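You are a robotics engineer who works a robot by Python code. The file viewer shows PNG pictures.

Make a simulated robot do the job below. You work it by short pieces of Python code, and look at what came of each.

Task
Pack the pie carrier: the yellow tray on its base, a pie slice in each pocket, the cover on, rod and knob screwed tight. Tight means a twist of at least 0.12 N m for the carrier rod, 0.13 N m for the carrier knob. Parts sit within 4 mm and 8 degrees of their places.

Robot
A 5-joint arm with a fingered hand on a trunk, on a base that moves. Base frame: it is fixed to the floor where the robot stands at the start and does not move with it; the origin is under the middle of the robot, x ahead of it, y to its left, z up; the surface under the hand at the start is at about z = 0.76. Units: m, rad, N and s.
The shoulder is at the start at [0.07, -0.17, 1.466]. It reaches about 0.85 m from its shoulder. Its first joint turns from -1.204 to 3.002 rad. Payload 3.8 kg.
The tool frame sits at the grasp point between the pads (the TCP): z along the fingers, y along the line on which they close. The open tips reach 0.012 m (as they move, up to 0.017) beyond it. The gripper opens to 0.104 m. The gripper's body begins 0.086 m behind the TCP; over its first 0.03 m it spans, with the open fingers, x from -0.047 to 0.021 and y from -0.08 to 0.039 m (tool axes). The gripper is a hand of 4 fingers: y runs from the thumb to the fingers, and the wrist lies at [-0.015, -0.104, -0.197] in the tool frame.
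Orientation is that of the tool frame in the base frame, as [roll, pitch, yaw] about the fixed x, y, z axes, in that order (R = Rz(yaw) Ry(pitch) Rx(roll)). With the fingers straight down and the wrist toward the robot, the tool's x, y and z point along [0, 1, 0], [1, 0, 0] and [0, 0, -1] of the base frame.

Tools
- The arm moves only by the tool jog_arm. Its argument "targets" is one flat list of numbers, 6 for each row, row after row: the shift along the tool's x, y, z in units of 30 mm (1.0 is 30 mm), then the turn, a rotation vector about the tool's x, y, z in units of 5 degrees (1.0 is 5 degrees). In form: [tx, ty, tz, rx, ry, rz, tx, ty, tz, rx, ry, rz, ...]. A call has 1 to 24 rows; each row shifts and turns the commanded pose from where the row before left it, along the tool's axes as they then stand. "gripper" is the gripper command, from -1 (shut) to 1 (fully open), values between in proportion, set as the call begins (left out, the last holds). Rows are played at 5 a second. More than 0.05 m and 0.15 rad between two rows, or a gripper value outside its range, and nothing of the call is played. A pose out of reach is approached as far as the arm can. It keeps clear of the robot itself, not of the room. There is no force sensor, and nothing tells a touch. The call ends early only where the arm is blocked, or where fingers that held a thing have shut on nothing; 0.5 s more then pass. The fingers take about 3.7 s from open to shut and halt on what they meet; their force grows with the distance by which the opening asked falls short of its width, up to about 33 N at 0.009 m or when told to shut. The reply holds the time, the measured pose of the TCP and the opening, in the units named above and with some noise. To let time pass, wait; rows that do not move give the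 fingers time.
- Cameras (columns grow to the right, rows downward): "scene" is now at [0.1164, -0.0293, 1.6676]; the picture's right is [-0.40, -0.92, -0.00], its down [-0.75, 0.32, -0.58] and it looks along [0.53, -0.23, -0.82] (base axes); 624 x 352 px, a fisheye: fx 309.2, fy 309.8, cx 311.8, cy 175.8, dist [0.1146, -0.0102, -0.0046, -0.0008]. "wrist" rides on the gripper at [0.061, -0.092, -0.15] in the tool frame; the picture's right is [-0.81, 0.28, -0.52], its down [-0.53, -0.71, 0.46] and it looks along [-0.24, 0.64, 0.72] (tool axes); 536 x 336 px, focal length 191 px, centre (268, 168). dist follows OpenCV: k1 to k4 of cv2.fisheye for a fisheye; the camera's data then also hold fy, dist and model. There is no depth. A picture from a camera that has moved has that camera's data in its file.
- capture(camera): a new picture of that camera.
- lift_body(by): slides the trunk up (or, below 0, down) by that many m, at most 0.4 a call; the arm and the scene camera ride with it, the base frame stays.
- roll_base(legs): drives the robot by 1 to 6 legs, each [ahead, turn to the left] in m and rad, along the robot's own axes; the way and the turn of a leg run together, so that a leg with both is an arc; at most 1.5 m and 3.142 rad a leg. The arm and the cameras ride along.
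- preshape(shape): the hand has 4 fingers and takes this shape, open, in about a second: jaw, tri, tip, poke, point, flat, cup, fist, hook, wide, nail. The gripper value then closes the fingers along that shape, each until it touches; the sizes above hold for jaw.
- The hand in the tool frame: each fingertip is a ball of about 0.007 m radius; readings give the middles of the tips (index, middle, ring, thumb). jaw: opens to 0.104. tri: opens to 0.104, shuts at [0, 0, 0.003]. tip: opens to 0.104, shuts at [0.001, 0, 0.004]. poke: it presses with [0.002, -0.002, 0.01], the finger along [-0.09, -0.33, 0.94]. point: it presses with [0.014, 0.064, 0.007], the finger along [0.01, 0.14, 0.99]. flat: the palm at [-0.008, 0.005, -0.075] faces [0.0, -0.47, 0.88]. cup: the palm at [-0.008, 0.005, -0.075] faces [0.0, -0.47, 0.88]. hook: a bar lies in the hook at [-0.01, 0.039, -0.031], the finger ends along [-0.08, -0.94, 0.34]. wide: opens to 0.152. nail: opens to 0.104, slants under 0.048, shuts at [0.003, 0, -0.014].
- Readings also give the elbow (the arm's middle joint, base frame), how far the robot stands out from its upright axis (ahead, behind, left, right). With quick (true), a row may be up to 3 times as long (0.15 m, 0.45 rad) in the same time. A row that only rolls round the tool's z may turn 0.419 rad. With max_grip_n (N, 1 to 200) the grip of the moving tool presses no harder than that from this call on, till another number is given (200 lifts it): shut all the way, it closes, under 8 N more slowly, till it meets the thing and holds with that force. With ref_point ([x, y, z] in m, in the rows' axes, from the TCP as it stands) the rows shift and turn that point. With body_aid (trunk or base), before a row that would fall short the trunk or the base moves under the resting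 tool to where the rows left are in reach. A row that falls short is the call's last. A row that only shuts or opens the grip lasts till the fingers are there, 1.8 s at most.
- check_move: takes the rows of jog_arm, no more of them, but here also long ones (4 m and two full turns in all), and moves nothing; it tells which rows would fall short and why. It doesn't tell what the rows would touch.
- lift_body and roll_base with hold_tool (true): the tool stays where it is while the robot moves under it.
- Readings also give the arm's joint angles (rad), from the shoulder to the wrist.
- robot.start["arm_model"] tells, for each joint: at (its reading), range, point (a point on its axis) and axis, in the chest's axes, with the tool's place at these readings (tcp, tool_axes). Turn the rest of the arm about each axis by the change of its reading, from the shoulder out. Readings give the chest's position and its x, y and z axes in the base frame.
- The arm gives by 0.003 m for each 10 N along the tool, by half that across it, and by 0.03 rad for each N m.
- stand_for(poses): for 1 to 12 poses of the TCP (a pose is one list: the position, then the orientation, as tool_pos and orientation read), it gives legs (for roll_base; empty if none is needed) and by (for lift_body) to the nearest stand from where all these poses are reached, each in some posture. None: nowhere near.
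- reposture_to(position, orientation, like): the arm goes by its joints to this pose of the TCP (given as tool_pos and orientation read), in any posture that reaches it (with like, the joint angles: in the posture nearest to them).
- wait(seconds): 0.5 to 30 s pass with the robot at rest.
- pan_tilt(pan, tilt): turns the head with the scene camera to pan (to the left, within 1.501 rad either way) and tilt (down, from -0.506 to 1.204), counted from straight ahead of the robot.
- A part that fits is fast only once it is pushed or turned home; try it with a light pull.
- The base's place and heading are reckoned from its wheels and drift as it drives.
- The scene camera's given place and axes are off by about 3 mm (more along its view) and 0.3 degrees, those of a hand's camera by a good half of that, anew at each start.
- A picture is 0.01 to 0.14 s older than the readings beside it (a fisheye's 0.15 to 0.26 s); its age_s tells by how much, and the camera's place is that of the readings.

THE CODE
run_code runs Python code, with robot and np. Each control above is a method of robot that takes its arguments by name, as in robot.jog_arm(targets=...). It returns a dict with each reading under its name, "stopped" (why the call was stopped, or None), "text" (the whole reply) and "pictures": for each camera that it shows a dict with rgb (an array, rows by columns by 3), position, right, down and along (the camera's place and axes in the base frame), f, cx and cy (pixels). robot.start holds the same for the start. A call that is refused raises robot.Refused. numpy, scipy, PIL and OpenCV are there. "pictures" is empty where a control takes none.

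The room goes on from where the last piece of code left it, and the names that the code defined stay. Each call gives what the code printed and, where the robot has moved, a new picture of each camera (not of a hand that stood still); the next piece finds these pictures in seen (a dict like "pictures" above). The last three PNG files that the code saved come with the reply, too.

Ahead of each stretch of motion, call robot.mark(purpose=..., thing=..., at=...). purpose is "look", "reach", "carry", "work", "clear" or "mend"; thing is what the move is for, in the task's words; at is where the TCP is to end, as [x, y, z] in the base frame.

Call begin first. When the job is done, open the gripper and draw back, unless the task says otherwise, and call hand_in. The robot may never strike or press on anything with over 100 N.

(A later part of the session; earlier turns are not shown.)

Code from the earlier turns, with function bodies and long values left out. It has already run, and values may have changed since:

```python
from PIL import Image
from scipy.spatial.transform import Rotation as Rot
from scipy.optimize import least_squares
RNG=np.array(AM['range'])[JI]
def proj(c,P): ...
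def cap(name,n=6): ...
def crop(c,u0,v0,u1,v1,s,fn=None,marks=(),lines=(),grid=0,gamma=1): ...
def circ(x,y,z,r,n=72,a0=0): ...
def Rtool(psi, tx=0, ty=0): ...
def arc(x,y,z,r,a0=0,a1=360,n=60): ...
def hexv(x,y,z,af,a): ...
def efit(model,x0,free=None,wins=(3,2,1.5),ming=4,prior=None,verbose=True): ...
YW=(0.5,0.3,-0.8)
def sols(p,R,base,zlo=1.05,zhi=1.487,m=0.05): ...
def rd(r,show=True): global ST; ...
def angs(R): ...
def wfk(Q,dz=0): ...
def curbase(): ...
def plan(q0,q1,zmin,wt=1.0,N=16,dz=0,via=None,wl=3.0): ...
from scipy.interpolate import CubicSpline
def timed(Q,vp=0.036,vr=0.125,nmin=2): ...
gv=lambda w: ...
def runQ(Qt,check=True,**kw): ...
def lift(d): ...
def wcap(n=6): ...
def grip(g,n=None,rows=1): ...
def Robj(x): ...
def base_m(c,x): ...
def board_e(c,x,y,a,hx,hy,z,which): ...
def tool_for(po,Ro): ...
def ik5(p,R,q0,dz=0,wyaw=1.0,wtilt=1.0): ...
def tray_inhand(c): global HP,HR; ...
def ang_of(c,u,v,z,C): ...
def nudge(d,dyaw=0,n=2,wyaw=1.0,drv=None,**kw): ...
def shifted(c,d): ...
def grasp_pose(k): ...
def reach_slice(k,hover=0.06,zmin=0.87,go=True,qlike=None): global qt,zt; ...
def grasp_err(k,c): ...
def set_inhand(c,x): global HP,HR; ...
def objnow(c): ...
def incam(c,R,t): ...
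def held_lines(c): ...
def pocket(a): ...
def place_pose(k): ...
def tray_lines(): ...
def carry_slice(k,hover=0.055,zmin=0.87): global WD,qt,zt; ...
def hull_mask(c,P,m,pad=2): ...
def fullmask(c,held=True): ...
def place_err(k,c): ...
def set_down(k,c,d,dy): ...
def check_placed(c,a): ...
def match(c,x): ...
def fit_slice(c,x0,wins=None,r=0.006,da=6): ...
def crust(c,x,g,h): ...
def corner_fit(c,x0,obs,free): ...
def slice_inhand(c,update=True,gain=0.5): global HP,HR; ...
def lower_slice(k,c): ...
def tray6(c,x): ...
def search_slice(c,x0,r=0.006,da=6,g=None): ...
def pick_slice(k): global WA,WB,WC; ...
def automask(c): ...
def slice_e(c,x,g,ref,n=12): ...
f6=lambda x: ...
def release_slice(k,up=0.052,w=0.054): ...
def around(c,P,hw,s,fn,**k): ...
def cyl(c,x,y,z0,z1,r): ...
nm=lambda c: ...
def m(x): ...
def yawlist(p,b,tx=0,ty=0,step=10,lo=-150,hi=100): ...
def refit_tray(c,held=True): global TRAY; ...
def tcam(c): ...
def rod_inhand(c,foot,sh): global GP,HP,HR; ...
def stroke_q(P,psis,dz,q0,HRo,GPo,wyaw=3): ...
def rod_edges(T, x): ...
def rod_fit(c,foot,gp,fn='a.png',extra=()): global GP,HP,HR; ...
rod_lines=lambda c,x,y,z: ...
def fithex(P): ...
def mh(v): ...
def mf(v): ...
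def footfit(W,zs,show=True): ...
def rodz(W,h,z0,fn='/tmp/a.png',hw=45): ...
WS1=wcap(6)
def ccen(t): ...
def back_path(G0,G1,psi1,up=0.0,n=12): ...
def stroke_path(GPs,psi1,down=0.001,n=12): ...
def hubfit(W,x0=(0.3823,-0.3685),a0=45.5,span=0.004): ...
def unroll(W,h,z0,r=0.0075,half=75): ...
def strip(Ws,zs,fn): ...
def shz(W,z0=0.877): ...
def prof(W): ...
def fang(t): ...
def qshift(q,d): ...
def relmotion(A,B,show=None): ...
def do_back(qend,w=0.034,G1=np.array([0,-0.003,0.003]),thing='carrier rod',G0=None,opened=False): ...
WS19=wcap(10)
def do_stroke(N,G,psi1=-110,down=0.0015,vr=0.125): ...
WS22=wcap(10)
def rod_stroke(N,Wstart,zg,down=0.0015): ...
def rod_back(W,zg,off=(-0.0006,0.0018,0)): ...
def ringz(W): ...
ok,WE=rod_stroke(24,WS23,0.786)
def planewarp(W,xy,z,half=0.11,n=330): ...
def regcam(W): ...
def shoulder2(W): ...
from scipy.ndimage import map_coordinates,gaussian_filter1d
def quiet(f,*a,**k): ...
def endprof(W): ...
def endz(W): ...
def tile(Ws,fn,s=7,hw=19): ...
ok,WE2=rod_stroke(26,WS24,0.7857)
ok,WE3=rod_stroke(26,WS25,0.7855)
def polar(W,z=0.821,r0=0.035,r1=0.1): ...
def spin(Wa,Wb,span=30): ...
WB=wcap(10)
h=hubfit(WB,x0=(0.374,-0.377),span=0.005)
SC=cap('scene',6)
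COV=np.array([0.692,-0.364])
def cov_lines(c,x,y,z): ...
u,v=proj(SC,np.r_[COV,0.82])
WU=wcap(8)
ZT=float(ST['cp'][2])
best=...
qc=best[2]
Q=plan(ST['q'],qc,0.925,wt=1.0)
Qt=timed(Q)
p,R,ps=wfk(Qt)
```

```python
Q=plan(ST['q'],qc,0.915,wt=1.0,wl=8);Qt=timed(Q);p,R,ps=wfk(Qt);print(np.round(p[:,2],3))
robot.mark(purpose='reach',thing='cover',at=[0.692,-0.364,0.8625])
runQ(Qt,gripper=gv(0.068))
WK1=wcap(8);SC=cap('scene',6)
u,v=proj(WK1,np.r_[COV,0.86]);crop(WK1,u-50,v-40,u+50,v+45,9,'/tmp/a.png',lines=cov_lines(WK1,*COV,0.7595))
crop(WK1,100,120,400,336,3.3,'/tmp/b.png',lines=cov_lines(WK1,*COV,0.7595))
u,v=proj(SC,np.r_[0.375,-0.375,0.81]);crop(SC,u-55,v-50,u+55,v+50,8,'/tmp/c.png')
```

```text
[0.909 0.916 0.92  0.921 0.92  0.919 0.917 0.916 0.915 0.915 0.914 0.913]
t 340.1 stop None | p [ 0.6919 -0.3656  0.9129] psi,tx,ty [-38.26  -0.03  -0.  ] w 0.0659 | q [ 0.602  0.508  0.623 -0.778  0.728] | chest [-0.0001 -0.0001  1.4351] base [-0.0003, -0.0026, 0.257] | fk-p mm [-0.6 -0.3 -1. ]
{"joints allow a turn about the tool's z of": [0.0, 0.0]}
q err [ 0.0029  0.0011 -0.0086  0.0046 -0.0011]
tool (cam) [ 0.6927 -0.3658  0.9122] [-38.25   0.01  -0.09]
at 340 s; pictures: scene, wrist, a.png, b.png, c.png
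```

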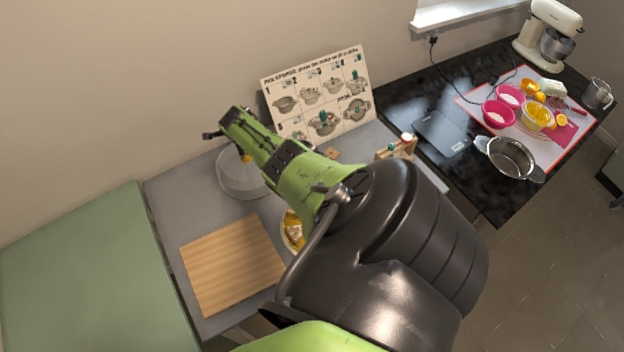

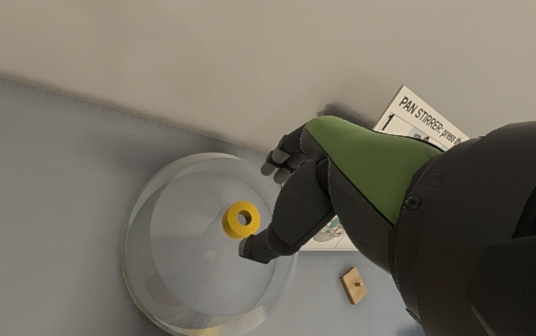

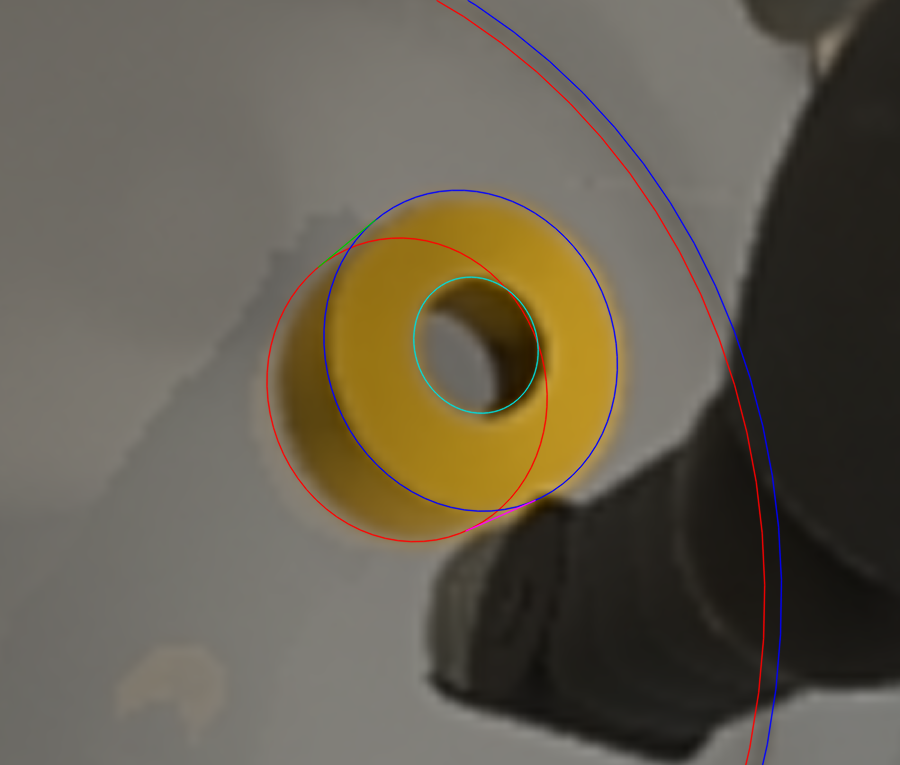

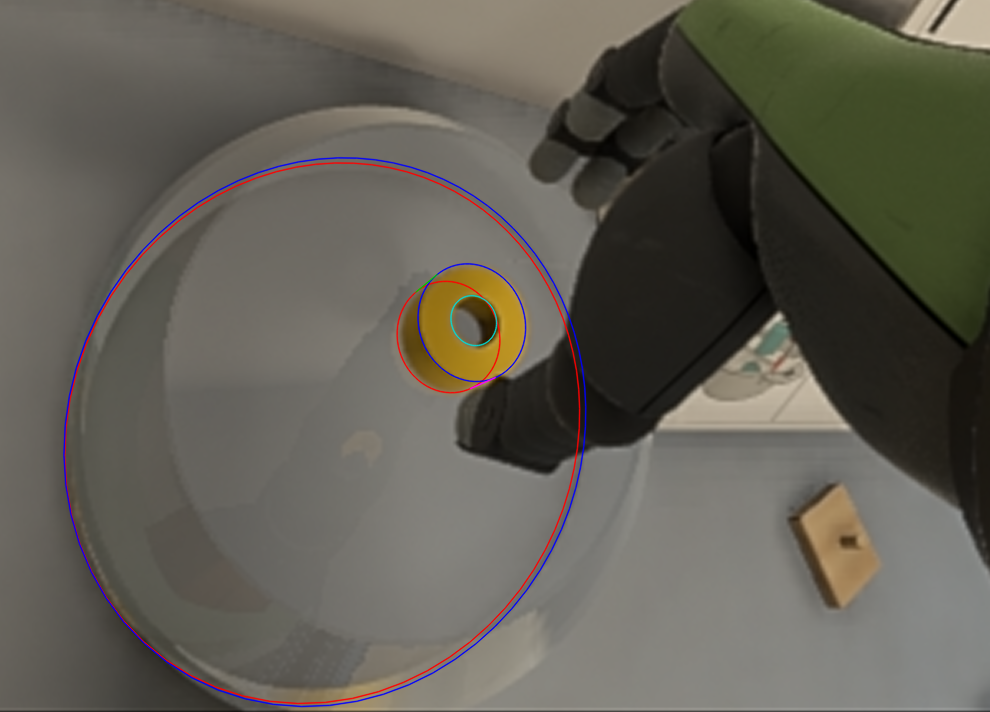

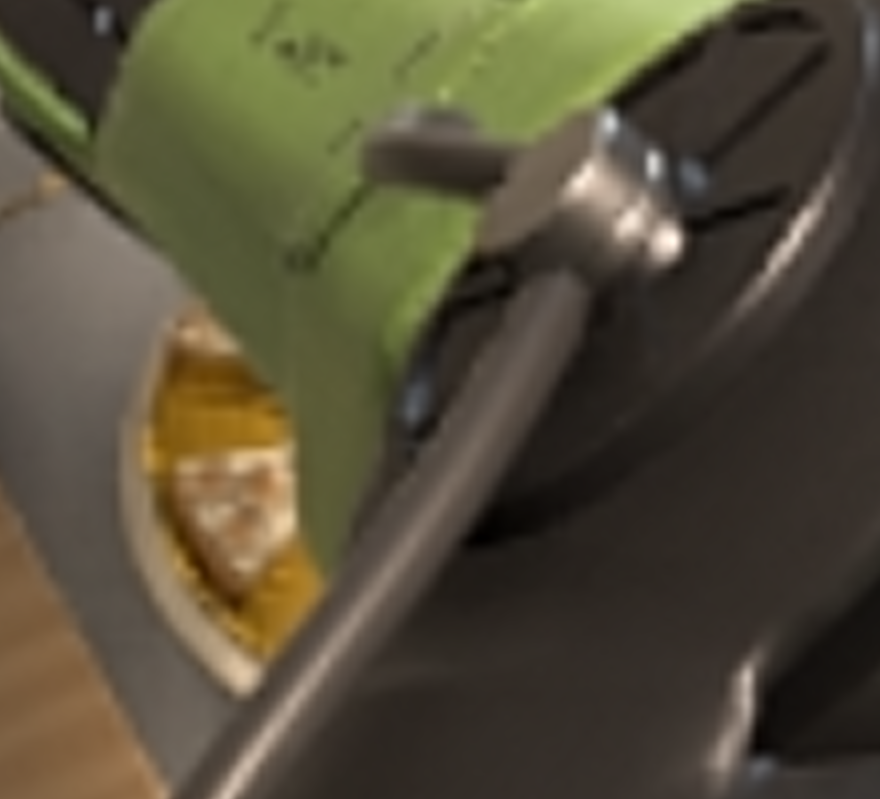

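```python
c=nm(WK1);d=c['position'][:2]-COV;an=np.degrees(np.arctan2(d[1],d[0]));print(an)
LW=(0.33,0.33,0.33)
def mcol(v):
    return [(c,arc(v[0],v[1],v[2],v[3],an+120,an+275,30),LW),(c,arc(v[0],v[1],v[2],v[3],an-60,an+40,20),LW),(c,arc(v[0],v[1],v[2],v[4],an+130,an+250,14),LW),
            (c,arc(v[0],v[1],v[2]-v[5],v[3],an-65,an+10,14),LW),(c,arc(v[0],v[1],v[2]-v[6],v[4],an+150,an+210,8),LW)]
x=efit(mcol,[*COV,0.868,0.020,0.0085,0.02,0.02],[0,1,3,4,5,6],wins=(2,1.5,1,1))
COV=x[:2].copy();print('collar in tool',WK1['tR'].T@(np.r_[COV,0.859]-WK1['tp']))
c2=nm(WS19);d=c2['position'][:2]-COV;an2=np.degrees(np.arctan2(d[1],d[0]))
def mdome(v):
    return [(c,arc(*COV,v[0],v[1],an-95,an+30,40),LW),(c,arc(*COV,v[2],v[3],an-75,an+20,30),LW),(c,arc(*COV,v[2],v[3],an-170,an-125,20),LW),(c2,arc(*COV,v[2],v[3],an2-50,an2+50,30),LW)]
y=efit(mdome,[0.849,0.085,0.822,0.112],[1,2,3],wins=(8,5,3,2,1),ming=1.5)
L=[circ(*COV,y[0],y[1]),circ(*COV,y[2],y[3]),circ(*COV,0.7595,y[3])]+cyl(c,*COV,x[2]-x[5],x[2],x[3])
crop(WK1,110,140,320,336,4.6,'/tmp/a.png',lines=L)
cc=dict(WK1);cc['rgb']=np.clip((WK1['rgb'].astype(np.float32)-110)*4+128,0,255);crop(cc,110,140,320,336,4.6,'/tmp/b.png')
crop(WS19,40,0,260,130,4.5,'/tmp/c.png',lines=L)
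```

```text
108.08548717623464
fit [ 0.6911 -0.3647  0.868   0.0199  0.0088  0.0182  0.0152] n 86 med|r| 0.15
collar in tool [-0.0001 -0.0019  0.0532]
fit [0.849  0.0897 0.8234 0.1117] n 103 med|r| 0.27
at 340 s; pictures: a.png, b.png, c.png
```

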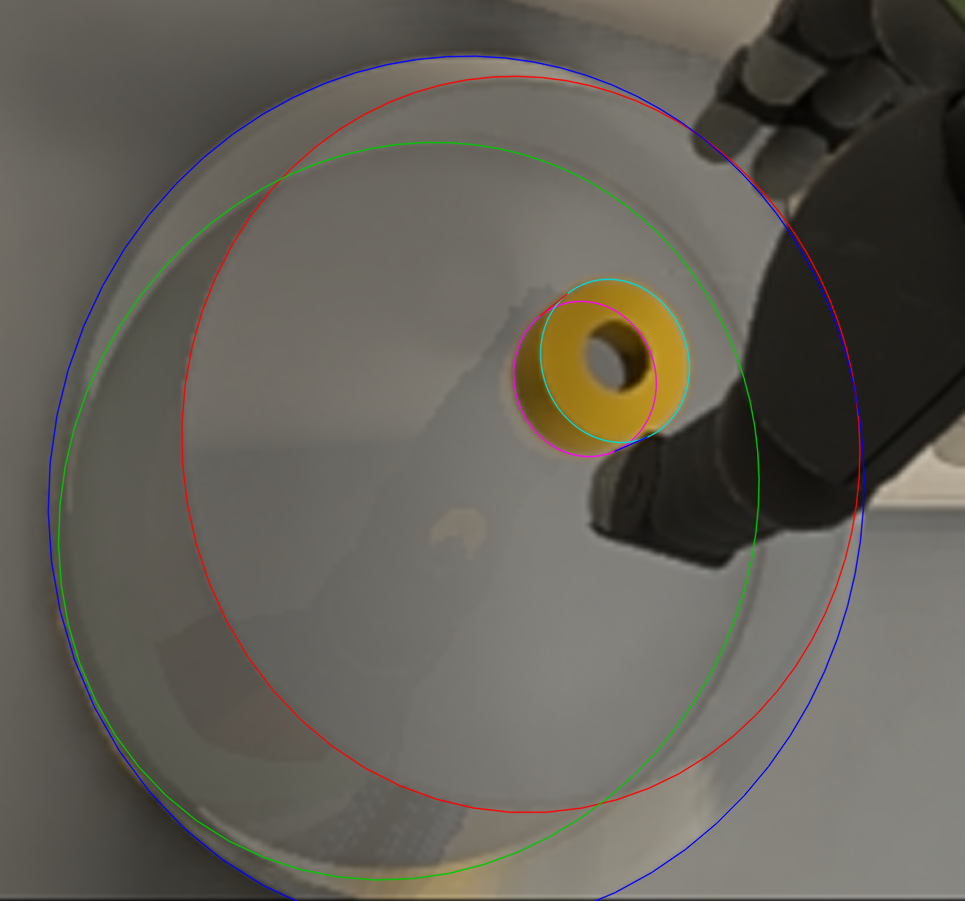

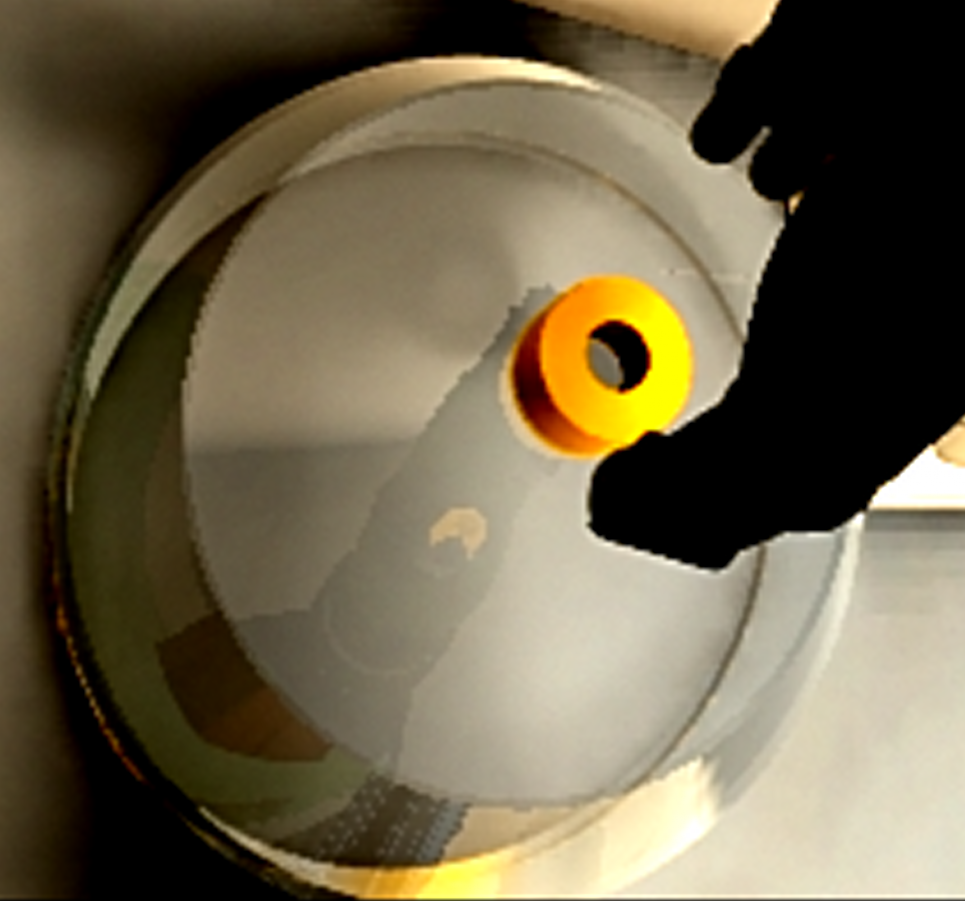

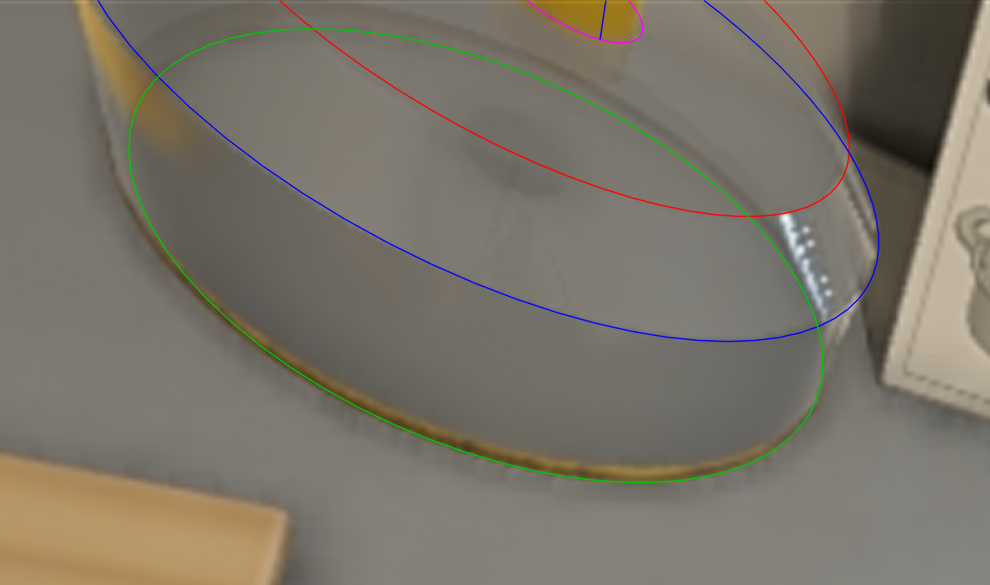

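```python
robot.mark(purpose='reach',thing='cover',at=[0.692,-0.3657,0.863])
lift(-0.0495)
WK2=wcap(8);c=nm(WK2);d=c['position'][:2]-COV;an=np.degrees(np.arctan2(d[1],d[0]))
def mcol2(v):
    return [(c,arc(v[0],v[1],v[2],0.02,an+190,an+275,20),LW),(c,arc(v[0],v[1],v[2],0.02,an-60,an+0,14),LW),(c,arc(v[0],v[1],v[2],0.0088,an+150,an+250,14),LW)]
x2=efit(mcol2,[*COV,0.868],[0,1],wins=(3,2,1,1));g=WK2['tR'].T@(np.r_[x2[:2],0.859]-WK2['tp']);print('collar in tool',g)
u,v=proj(WK2,np.r_[COV,0.86]);crop(WK2,u-50,v-45,u+50,v+45,9,'/tmp/a.png',lines=cyl(c,*x2[:2],0.85,0.868,0.02))
if np.abs(g[:2]-[0,-0.001]).max()<0.003:
    grip(-1,15)
    WK3=wcap(8);crop(WK3,u-50,v-45,u+50,v+45,9,'/tmp/b.png',lines=cyl(c,*x2[:2],0.85,0.868,0.02));print(ccen(WK3['tips']))
```

```text
t 341.3 stop None | p [ 0.6919 -0.3667  0.8634] psi,tx,ty [-38.26  -0.03  -0.  ] w 0.0659 | q [ 0.602  0.508  0.623 -0.778  0.73 ] | chest [-0.0001 -0.0003  1.3867] base [-0.0003, -0.0026, 0.257] | fk-p mm [-0.4  0.6  0.2]
tool (cam) [ 0.6917 -0.3656  0.8629] [-38.28   0.04  -0.03]
fit [ 0.6905 -0.3641  0.868 ] n 44 med|r| 0.10
collar in tool [ 0.0004 -0.0019  0.0039]
t 343.4 stop None | p [ 0.6919 -0.3668  0.8631] psi,tx,ty [-38.26  -0.03  -0.  ] w 0.0329 | q [ 0.602  0.508  0.623 -0.778  0.728] | chest [ 0.0002 -0.0005  1.3867] base [-0.0003, -0.0026, 0.257] | fk-p mm [-0.4  0.5  0.2]
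{"joints allow a turn about the tool's z of": [0.0, 0.0]}
tips [[0.009, 0.0204, 0.0033], [-0.0095, 0.0218, 0.0047], [-0.0249, -0.0073, -0.0609], [-0.0003, -0.0254, 0.0034]]
tool (cam) [ 0.6918 -0.3657  0.8626] [-38.25   0.07  -0.06]
(array([-0.0019, -0.0012]), np.float64(0.02423259709767925))
at 343 s; pictures: scene, wrist, a.png, b.png
```

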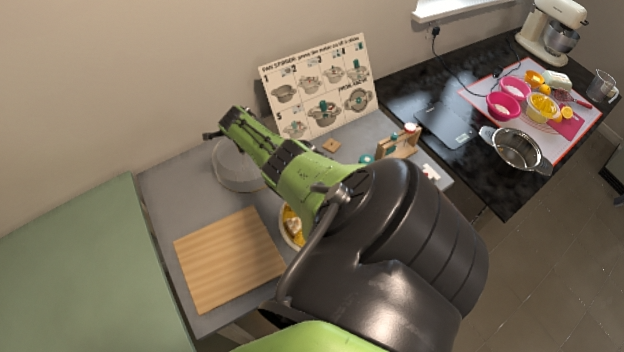

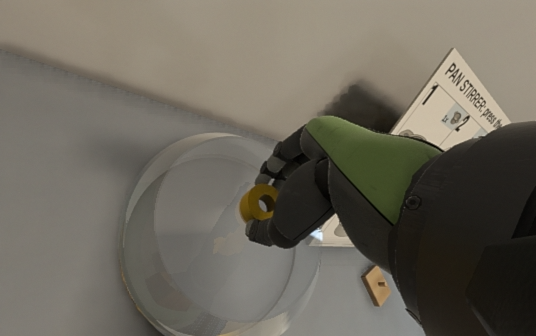

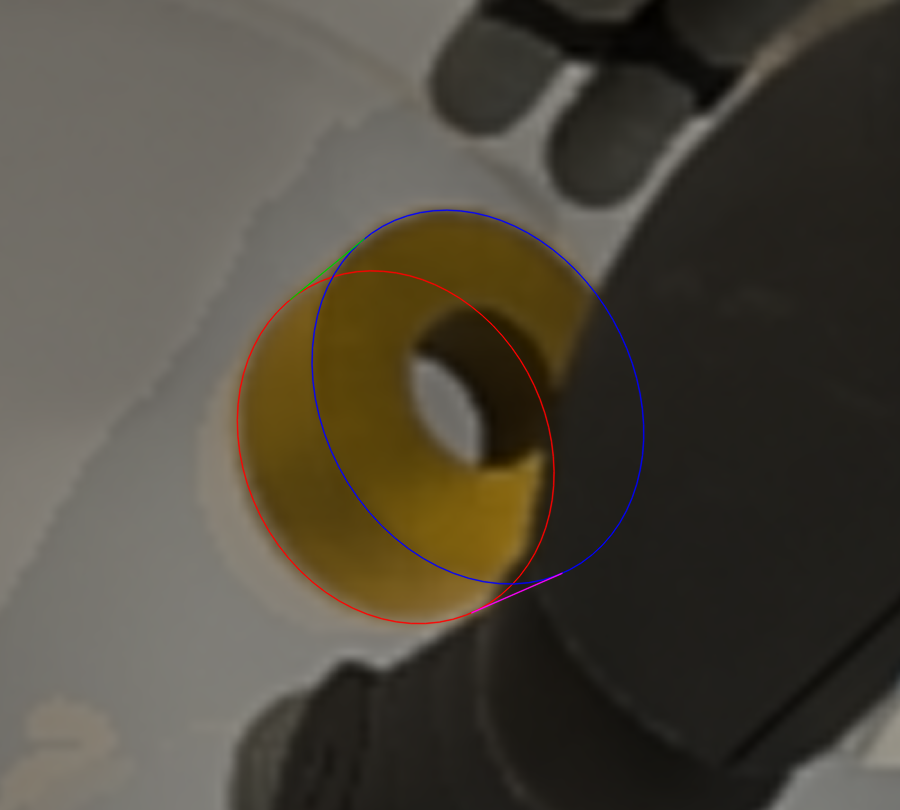

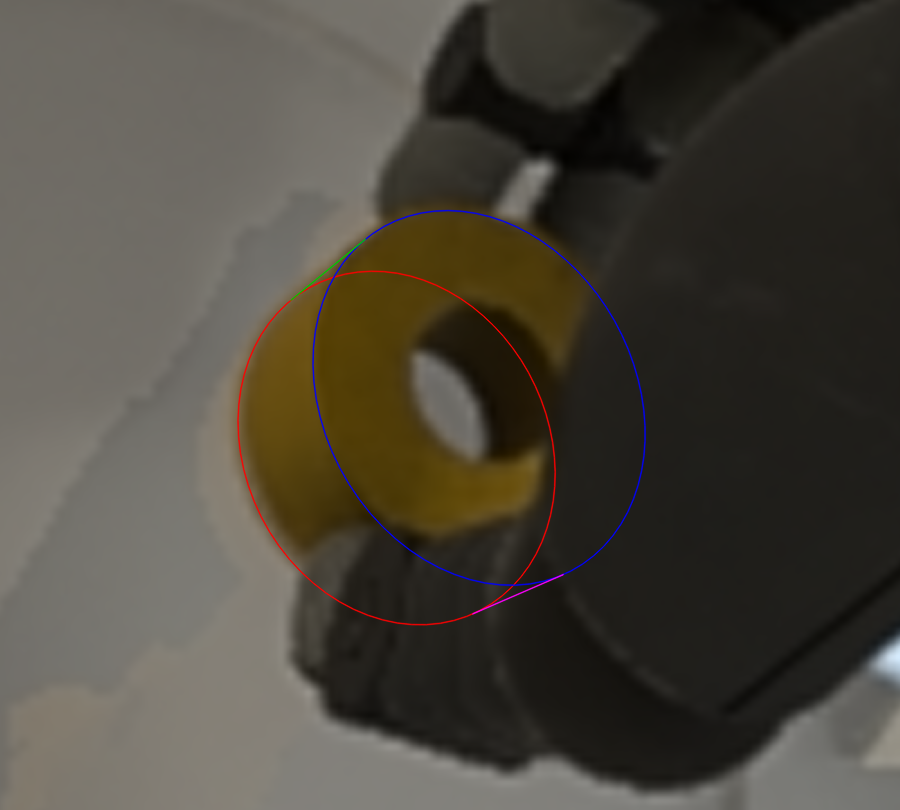

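```python
def cover_edges(c,v,g):
    R=Rot.from_rotvec([v[3],v[4],0]).as_matrix();t=np.array(v[:3]);d=c['position'][:2]-t[:2];an=np.degrees(np.arctan2(d[1],d[0]))
    E=[(arc(0,0,0,0.02,an+255,an+275,6),LW),(arc(0,0,0,0.02,an-60,an+0,12),LW),(arc(0,0,0,0.0088,an+170,an+250,14),LW),(arc(0,0,0,0.0088,an-40,an+40,10),LW),(arc(0,0,-0.0182,0.02,an-70,an-5,14),YW),
       (arc(0,0,-0.019,g[0],an-95,an+25,30),LW),(arc(0,0,-0.0446,g[1],an-150,an-100,24),LW),(arc(0,0,-0.019,g[2],an-150,an-110,14),LW)]
    return [(c,(P@R.T+t,T@R.T),w) for (P,T),w in E]
c=nm(WK3)
v3=efit(lambda v:cover_edges(c,v,v[5:])[:5],[*x2[:2],0.868,0,0,0.0897,0.1117,0.087],[0,1],wins=(2,1,1),ming=2)
v3=efit(lambda v:cover_edges(c,v,v[5:]),v3,[5,6,7],wins=(2.5,1.5,1),ming=1.5);CG=v3[5:]
CHP=WK3['tR'].T@(v3[:3]-WK3['tp']);print('collar top in tool',CHP)
def cover_lines(c,v):
    R=Rot.from_rotvec([v[3],v[4],0]).as_matrix();t=np.array(v[:3])
    return [L@R.T+t for L in (circ(0,0,0,0.02),circ(0,0,-0.019,CG[0]),circ(0,0,-0.0446,CG[1]),circ(0,0,-0.1085,0.1135),circ(0,0,0,0.0088))]
def cover_fit(W,v0=None,wins=(4,2.5,1.5,1),fn='/tmp/a.png'):
    c=nm(W);t=W['tp']+W['tR']@CHP
    if v0 is None:
        z=-W['tR'][:,2];v0=np.r_[t,-z[1],z[0]]
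    v=efit(lambda v:cover_edges(c,v,CG)[:5],v0,[0,1],wins=(3,2,1),ming=2,verbose=False)
    v=efit(lambda v:cover_edges(c,v,CG),v,wins=wins,ming=1.5,prior=lambda v:(v[2]-t[2])*1000)
    rim=v[:3]+Rot.from_rotvec([v[3],v[4],0]).apply([0,0,-0.1085])
    print('collar top',np.round(v[:3],4),'in tool',np.round(W['tR'].T@(v[:3]-W['tp'])*1e3,1),'tilt',np.round(np.degrees(v[3:5]),2),'rim centre',np.round(rim,4))
    if fn: crop(W,105,115,345,336,4.1,fn,lines=cover_lines(c,v))
    return v
robot.mark(purpose='carry',thing='cover',at=[0.375,-0.375,0.877])
lift(0.078)
WK4=wcap(8);print(WK4['tips']);v4=cover_fit(WK4)
```

```text
fit [ 0.691  -0.3645  0.868   0.      0.      0.0897  0.1117  0.087 ] n 54 med|r| 0.10
fit [ 0.691  -0.3645  0.868   0.      0.      0.0896  0.1109  0.0879] n 112 med|r| 0.20
collar top in tool [ 0.0005 -0.0014 -0.0054]
t 344.9 stop None | p [ 0.6895 -0.3658  0.9389] psi,tx,ty [-38.43   0.15  -0.11] w 0.0317 | q [ 0.599  0.508  0.628 -0.782  0.731] | chest [ 0.0008 -0.0008  1.4648] base [-0.0003, -0.0026, 0.257] | fk-p mm [ 1.8 -0.5  2.1]
tool (cam) [ 0.6925 -0.3661  0.9396] [-38.31  -0.    -0.1 ]
[[ 0.009   0.0204  0.0033]
 [-0.0095  0.0218  0.0047]
 [-0.0244 -0.0037 -0.0656]
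 [ 0.0012 -0.0259  0.0029]]
fit [ 0.692  -0.3654  0.9436  0.018  -0.017 ] n 107 med|r| 0.17
collar top [ 0.692  -0.3654  0.9436] in tool [ 0.3 -0.8 -4. ] tilt [ 1.03 -0.97] rim centre [ 0.6939 -0.3634  0.8352]
at 345 s; pictures: scene, wrist, a.png
```

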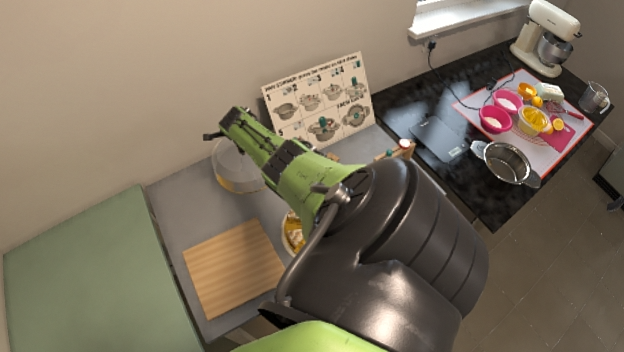

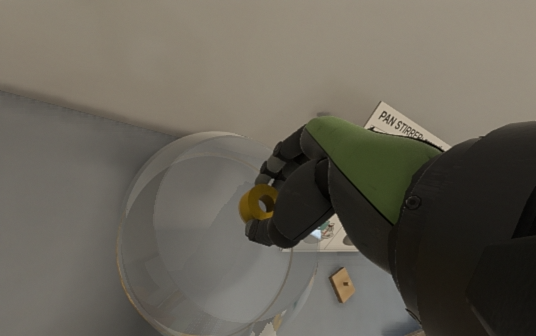

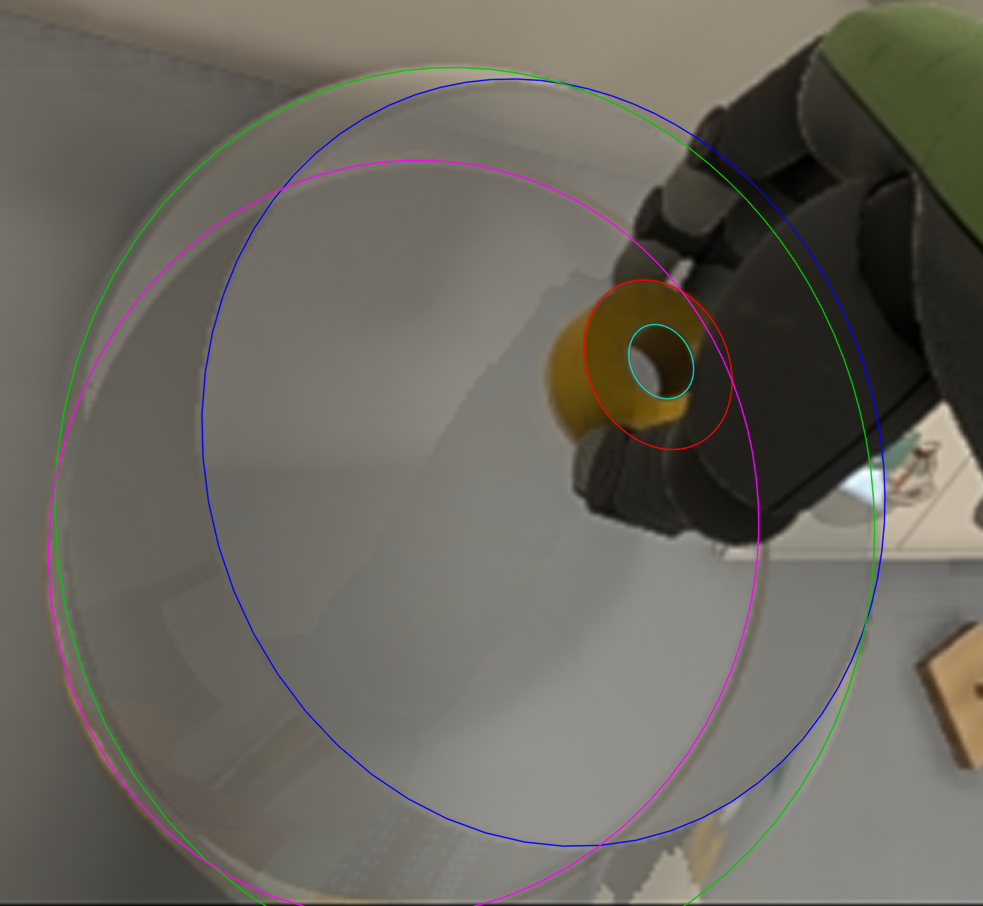

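```python
hU=hubfit(WU,x0=(0.3745,-0.3755),span=0.004);print(hU)
CAR=np.array([0.3755,-0.3728])   # as seen from a heading near -48
print(WS19['tp'],[W['h'] for W in (WS22,WE,WE2)],WE3['h'],WB['h'])
p0=wfk(ST['q'])[0][0];print(p0)
pts=np.array([p0,[0.668,-0.361,0.965],[0.61,-0.359,1.000],[0.53,-0.364,1.024],[0.46,-0.369,1.022],[0.405,-0.372,0.995],[0.381,-0.373,0.965],[CAR[0],CAR[1],0.942]])
s=np.r_[0,np.cumsum(np.linalg.norm(np.diff(pts,axis=0),axis=1))];cs=CubicSpline(s/s[-1],pts);P=cs(np.linspace(0,1,21))
def follow(P,q0,psi_end,wy=0.03):
    N=len(P);qe=ik5(P[-1],Rtool(psi_end),np.array([-0.6,0.8,1.9,-1.14,1.6]),wyaw=0.3);print('end',np.round(qe,3),angs(wfk(qe)[1][0]))
    Qi=q0+(qe-q0)*np.linspace(0,1,N)[:,None]
    def res(x):
        Q=np.vstack([q0,x.reshape(-1,5),qe]);p,R,_=wfk(Q)
        return np.concatenate([(np.diff(Q,2,0)*3).ravel(),(np.diff(Q,1,0)*0.5).ravel(),((p-P)*60).ravel(),(R[:,:2,2]*3).ravel(),(np.maximum(0,RNG[:,0]+.05-Q)*30).ravel(),(np.maximum(0,Q-RNG[:,1]+.05)*30).ravel()])
    o=least_squares(res,Qi[1:-1].ravel(),max_nfev=80);return np.vstack([q0,o.x.reshape(-1,5),qe])
Q=follow(P,ST['q'],-48);Qt=timed(Q,vp=0.028,vr=0.1);p,R,_=wfk(Qt)
for pp,RR,q in zip(p,R,Qt): print(np.round(pp,3),np.round(angs(RR),1),np.round(q,2),'d %.3f rim %.3f'%(np.linalg.norm(pp[:2]-CAR),pp[2]-0.1045))
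```

```text
fit [ 0.3747 -0.375  41.9404] n 80 med|r| 0.19
[ 0.3747 -0.375  41.9404]
[ 0.379  -0.3695  0.8591] [array([ 0.3814, -0.3697, 45.0318]), array([ 0.3818, -0.3699, 45.8647]), array([ 0.3801, -0.3717, 44.9883])] [ 0.3739 -0.377  42.1901] [ 0.3751 -0.3748 40.8091]
[ 0.6913 -0.3663  0.941 ]
end [-0.646  0.846  1.931 -1.154  1.668] [-48.0138   0.0965  -0.0055]
[ 0.687 -0.365  0.946] [-39.5   0.3  -0.2] [ 0.57  0.51  0.71 -0.84  0.76] d 0.312 rim 0.842
[ 0.676 -0.362  0.958] [-41.9   0.5  -0.3] [ 0.5   0.53  0.86 -0.96  0.83] d 0.301 rim 0.853
[ 0.657 -0.36   0.973] [-45.5   0.4  -0.2] [ 0.41  0.55  1.06 -1.1   0.92] d 0.282 rim 0.869
[ 0.635 -0.359  0.988] [-50.1   0.2   0. ] [ 0.32  0.57  1.23 -1.24  1.03] d 0.259 rim 0.883
[ 0.611 -0.359  1.   ] [-55.5   0.3   0.2] [ 0.25  0.6   1.36 -1.36  1.15] d 0.236 rim 0.895
[ 0.59  -0.36   1.008] [-61.1   0.4   0.2] [ 0.21  0.62  1.46 -1.47  1.25] d 0.215 rim 0.904
[ 0.57  -0.361  1.015] [-66.7   0.5   0.1] [ 0.17  0.63  1.53 -1.57  1.35] d 0.195 rim 0.910
[ 0.551 -0.362  1.02 ] [-72.2   0.3   0.1] [ 0.14  0.64  1.59 -1.66  1.45] d 0.176 rim 0.916
[ 0.531 -0.364  1.024] [-77.8  -0.1  -0.1] [ 0.1   0.65  1.64 -1.75  1.54] d 0.156 rim 0.919
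[ 0.507 -0.366  1.026] [-83.2  -1.   -0.2] [ 0.05  0.66  1.71 -1.84  1.64] d 0.132 rim 0.922
[ 0.48  -0.367  1.025] [-86.7  -2.4  -0.2] [-0.02  0.68  1.78 -1.89  1.73] d 0.105 rim 0.921
[ 0.454 -0.369  1.02 ] [-86.4  -3.8   0. ] [-0.12  0.7   1.86 -1.9   1.79] d 0.078 rim 0.916
[ 0.429 -0.37   1.01 ] [-82.1  -4.5   0.2] [-0.24  0.72  1.94 -1.83  1.82] d 0.053 rim 0.906
[ 0.411 -0.371  0.999] [-76.5  -4.5  -0. ] [-0.35  0.75  1.98 -1.74  1.82] d 0.036 rim 0.895
[ 0.399 -0.372  0.989] [-71.   -4.   -0.4] [-0.43  0.78  2.   -1.64  1.81] d 0.023 rim 0.885
[ 0.39  -0.372  0.979] [-65.5  -3.3  -0.8] [-0.5   0.8   2.   -1.53  1.78] d 0.014 rim 0.874
[ 0.383 -0.373  0.968] [-60.   -2.3  -1. ] [-0.56  0.82  1.99 -1.42  1.75] d 0.007 rim 0.863
[ 0.378 -0.373  0.956] [-54.5  -1.2  -0.8] [-0.6   0.83  1.97 -1.31  1.72] d 0.003 rim 0.852
[ 0.376 -0.373  0.947] [-50.2  -0.3  -0.4] [-0.63  0.84  1.95 -1.21  1.68] d 0.001 rim 0.842
[ 0.376 -0.373  0.942] [-48.    0.1  -0. ] [-0.65  0.85  1.93 -1.15  1.67] d 0.000 rim 0.838
at 345 s; pictures: none, as the robot has not moved
```

```python
CAR=np.array([0.3753,-0.3738]);pts[-1,:2]=CAR+[0.0003,-0.001];pts[-2,:2]=CAR+[0.006,-0.0005]
s=np.r_[0,np.cumsum(np.linalg.norm(np.diff(pts,axis=0),axis=1))];cs=CubicSpline(s/s[-1],pts);P=cs(np.linspace(0,1,21))
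Q=follow(P,ST['q'],-68);Qt=timed(Q,vp=0.026,vr=0.1);p,R,_=wfk(Qt)
for pp,RR,q in zip(p,R,Qt): print(np.round(pp,3),np.round(angs(RR),1),'d %.3f rim %.3f'%(np.linalg.norm(pp[:2]-CAR),pp[2]-0.1045))
assert np.abs(R[:,:2,2]).max()<0.1
robot.mark(purpose='carry',thing='cover',at=[0.3755,-0.3745,0.877])
runQ(Qt)
WK5=wcap(10);print(WK5['tips']);v5=cover_fit(WK5)
crop(WK5,105,115,345,336,4.1,'/tmp/b.png',gamma=0.8)
```

```text
end [-0.51   0.742  1.908 -1.433  1.806] [-67.9293  -0.3099   0.0174]
[ 0.687 -0.365  0.946] [-39.5   0.3  -0.2] d 0.312 rim 0.842
[ 0.676 -0.362  0.958] [-41.9   0.5  -0.3] d 0.301 rim 0.853
[ 0.658 -0.36   0.973] [-45.5   0.4  -0.2] d 0.283 rim 0.869
[ 0.636 -0.359  0.987] [-49.7   0.2   0. ] d 0.261 rim 0.882
[ 0.614 -0.359  0.998] [-54.8   0.3   0.2] d 0.239 rim 0.894
[ 0.592 -0.36   1.008] [-60.4   0.4   0.2] d 0.217 rim 0.903
[ 0.572 -0.361  1.014] [-66.    0.4   0.1] d 0.197 rim 0.910
[ 0.553 -0.362  1.02 ] [-71.5   0.3   0.1] d 0.178 rim 0.915
[ 0.533 -0.364  1.024] [-77.1  -0.1  -0.1] d 0.158 rim 0.919
[ 0.511 -0.365  1.026] [-82.7  -0.9  -0.2] d 0.136 rim 0.921
[ 0.485 -0.367  1.026] [-87.   -2.1  -0.2] d 0.110 rim 0.921
[ 0.46  -0.369  1.022] [-88.8  -3.3  -0. ] d 0.085 rim 0.917
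[ 0.436 -0.37   1.014] [-87.9  -4.2   0.1] d 0.061 rim 0.909
[ 0.414 -0.371  1.002] [-84.6  -4.4   0. ] d 0.039 rim 0.897
[ 0.395 -0.373  0.985] [-79.7  -3.7  -0.3] d 0.020 rim 0.881
[ 0.382 -0.374  0.966] [-74.3  -2.4  -0.6] d 0.007 rim 0.861
[ 0.377 -0.375  0.95 ] [-70.   -1.   -0.4] d 0.002 rim 0.846
[ 0.376 -0.375  0.942] [-67.9  -0.3   0. ] d 0.001 rim 0.837
t 348.9 stop None | p [ 0.375  -0.3762  0.9411] psi,tx,ty [-67.88  -0.26   0.11] w 0.0317 | q [-0.508  0.742  1.906 -1.431  1.803] | chest [-0.0008  0.0002  1.4636] base [-0.0003, -0.0026, 0.257] | fk-p mm [ 0.2  2.5 -0.2]
{"joints allow a turn about the tool's z of": [0.175, -0.524]}
q err [ 0.002  -0.0002 -0.0017  0.0024 -0.0029]
tool (cam) [ 0.3748 -0.3759  0.9413] [-67.87  -0.36   0.05]
[[ 0.009   0.0204  0.0033]
 [-0.0095  0.0218  0.0047]
 [-0.0244 -0.0037 -0.0656]
 [ 0.001  -0.0258  0.0029]]
fit [ 0.3743 -0.3741  0.9467  0.0015 -0.0328] n 103 med|r| 0.26
collar top [ 0.3743 -0.3741  0.9467] in tool [ 0.2 -1.9 -5.4] tilt [ 0.09 -1.88] rim centre [ 0.3779 -0.374   0.8383]
at 349 s; pictures: scene, wrist, a.png, b.png
```

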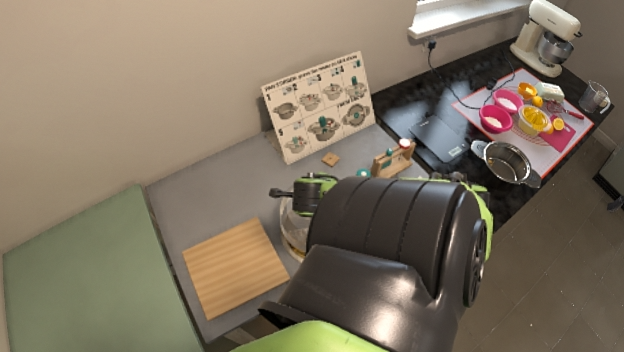

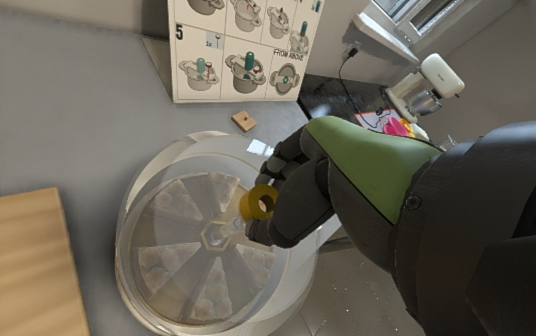

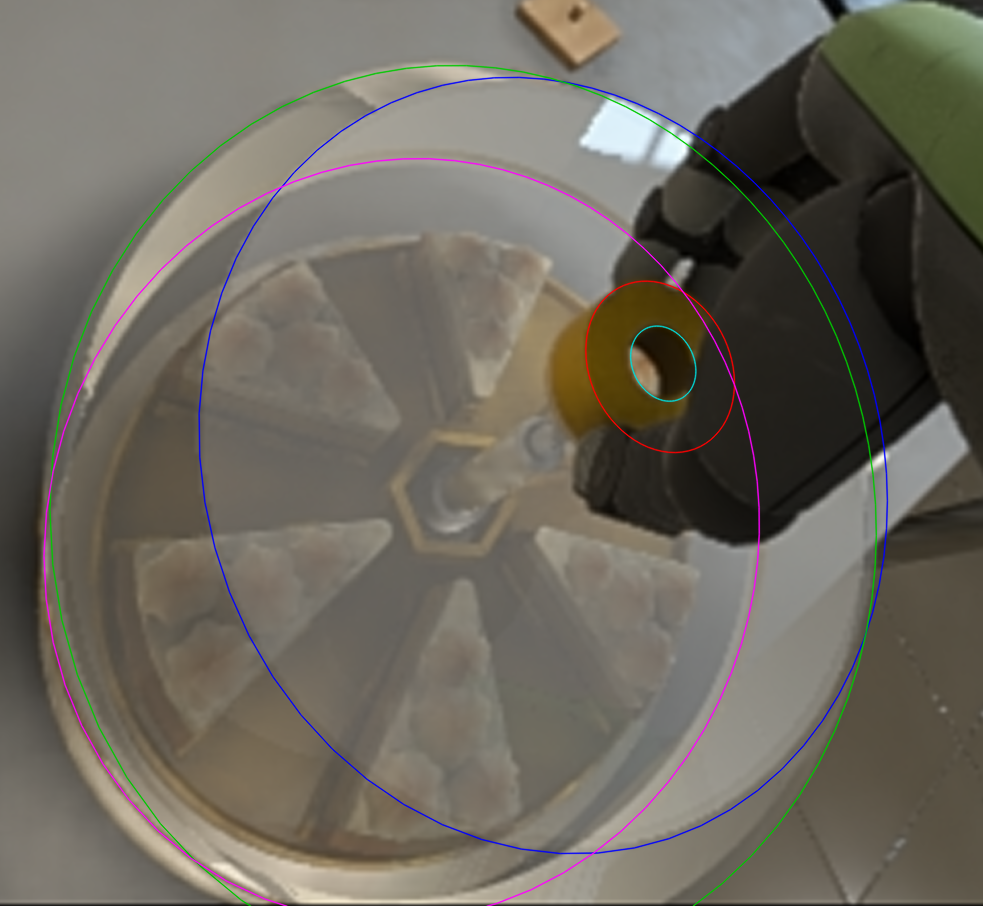

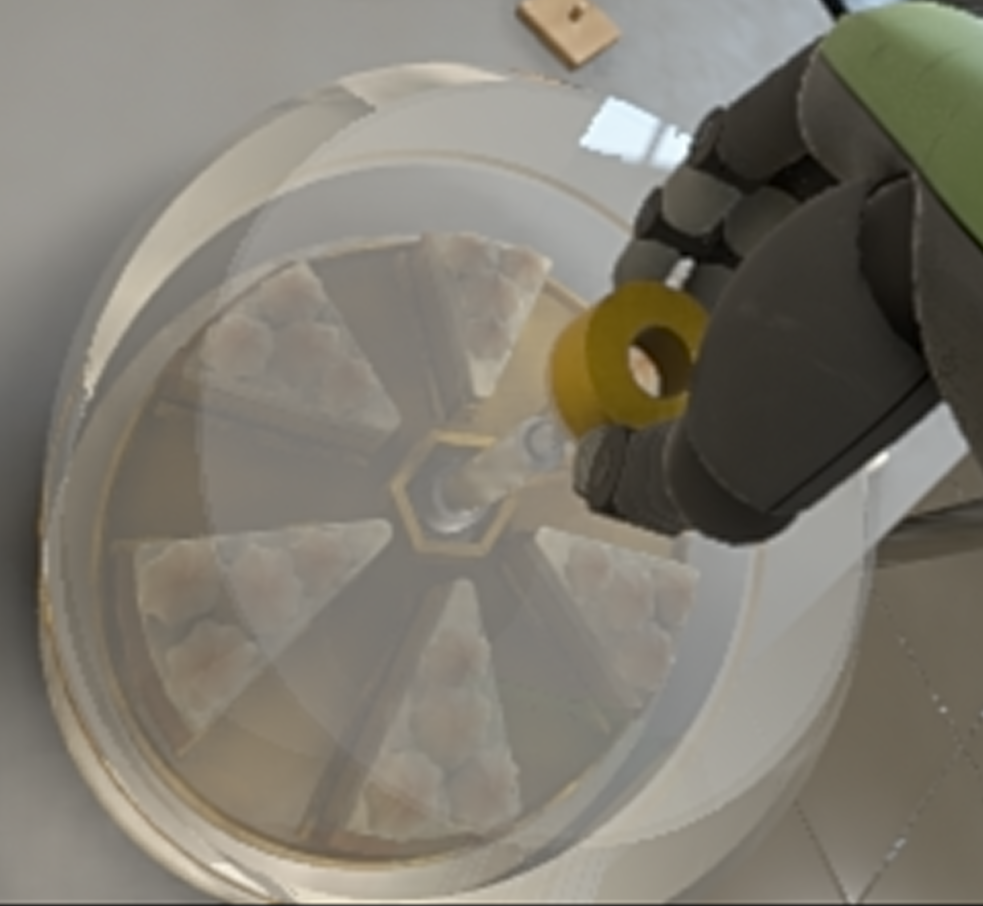

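```python
h5=hubfit(WK5,x0=tuple(CAR),a0=43,span=0.003);WK5['h']=h5
def rimfit(W,x0,z,r=None,tilt=(0,0),fn=None):
    c=W;d=c['position'][:2]-x0[:2];an=np.degrees(np.arctan2(d[1],d[0]));Rm=Rot.from_rotvec([*tilt,0]).as_matrix()
    A=np.radians(an+np.r_[np.arange(-165,-105,2.),np.arange(75,135,2.)]);Rr=np.linspace(0.104,0.126,89)
    P=np.stack(np.broadcast_arrays(Rr[:,None]*np.cos(A)[None],Rr[:,None]*np.sin(A)[None],0.0),-1)@Rm.T+np.r_[x0[:2],z]
    uv=proj(c,P.reshape(-1,3)).reshape(len(Rr),len(A),2);I=np.stack([map_coordinates(c['rgb'][...,k].astype(float),[uv[...,1],uv[...,0]],order=3) for k in range(3)],-1)
    B=gaussian_filter1d(I[...,2],1,axis=1);S=gaussian_filter1d(B,5,axis=0,order=2);k=S[8:-8].argmax(0)+8;rr=Rr[k]
    f=lambda v:(rr-(v[2] if r is None else r)-v[0]*np.cos(A)-v[1]*np.sin(A))*1e3
    o=least_squares(f,[0,0,0.115],loss='soft_l1',f_scale=0.3)
    if fn:
        J=np.clip((I-I.mean(0))*8+128,0,255).astype(np.uint8);J[k,np.arange(len(A))]=[255,0,0];Image.fromarray(J).resize((900,534),0).save(fn)
    return np.r_[x0[:2]+o.x[:2],o.x[2]],np.median(np.abs(o.fun))
r3=rimfit(WK3,v3,0.7595);print(r3,v3[:2]);r3=rimfit(WK3,v3,0.7595,0.115);print(r3)
r4=rimfit(WK4,v4,v4[2]-0.1085,0.115);print(r4,v4[:2])
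r5=rimfit(WK5,v5,v5[2]-0.1085,0.115,fn='/tmp/b.png');print(r5,v5[:2])
u,v=proj(WK5,np.r_[h5[:2],0.87]);crop(WK5,u-45,v-40,u+45,v+40,10,'/tmp/a.png',lines=[hexv(*h5[:2],0.8,0.0338,h5[2])]+rod_lines(WK5,*h5[:2],0.7872)+[circ(*h5[:2],v5[2],0.0088),circ(*h5[:2],v5[2],0.02)])
```

```text
fit [ 0.3741 -0.375  42.491 ] n 75 med|r| 0.10
(array([ 0.6918, -0.3667,  0.1149]), np.float64(0.09979728549652951)) [ 0.691  -0.3645]
(array([ 0.6918, -0.3666,  0.115 ]), np.float64(0.1047997893939521))
(array([ 0.695 , -0.3647,  0.115 ]), np.float64(0.42346248585376345)) [ 0.692  -0.3654]
(array([ 0.3813, -0.3745,  0.115 ]), np.float64(0.24523976249425714)) [ 0.3743 -0.3741]
at 349 s; pictures: b.png, a.png
```

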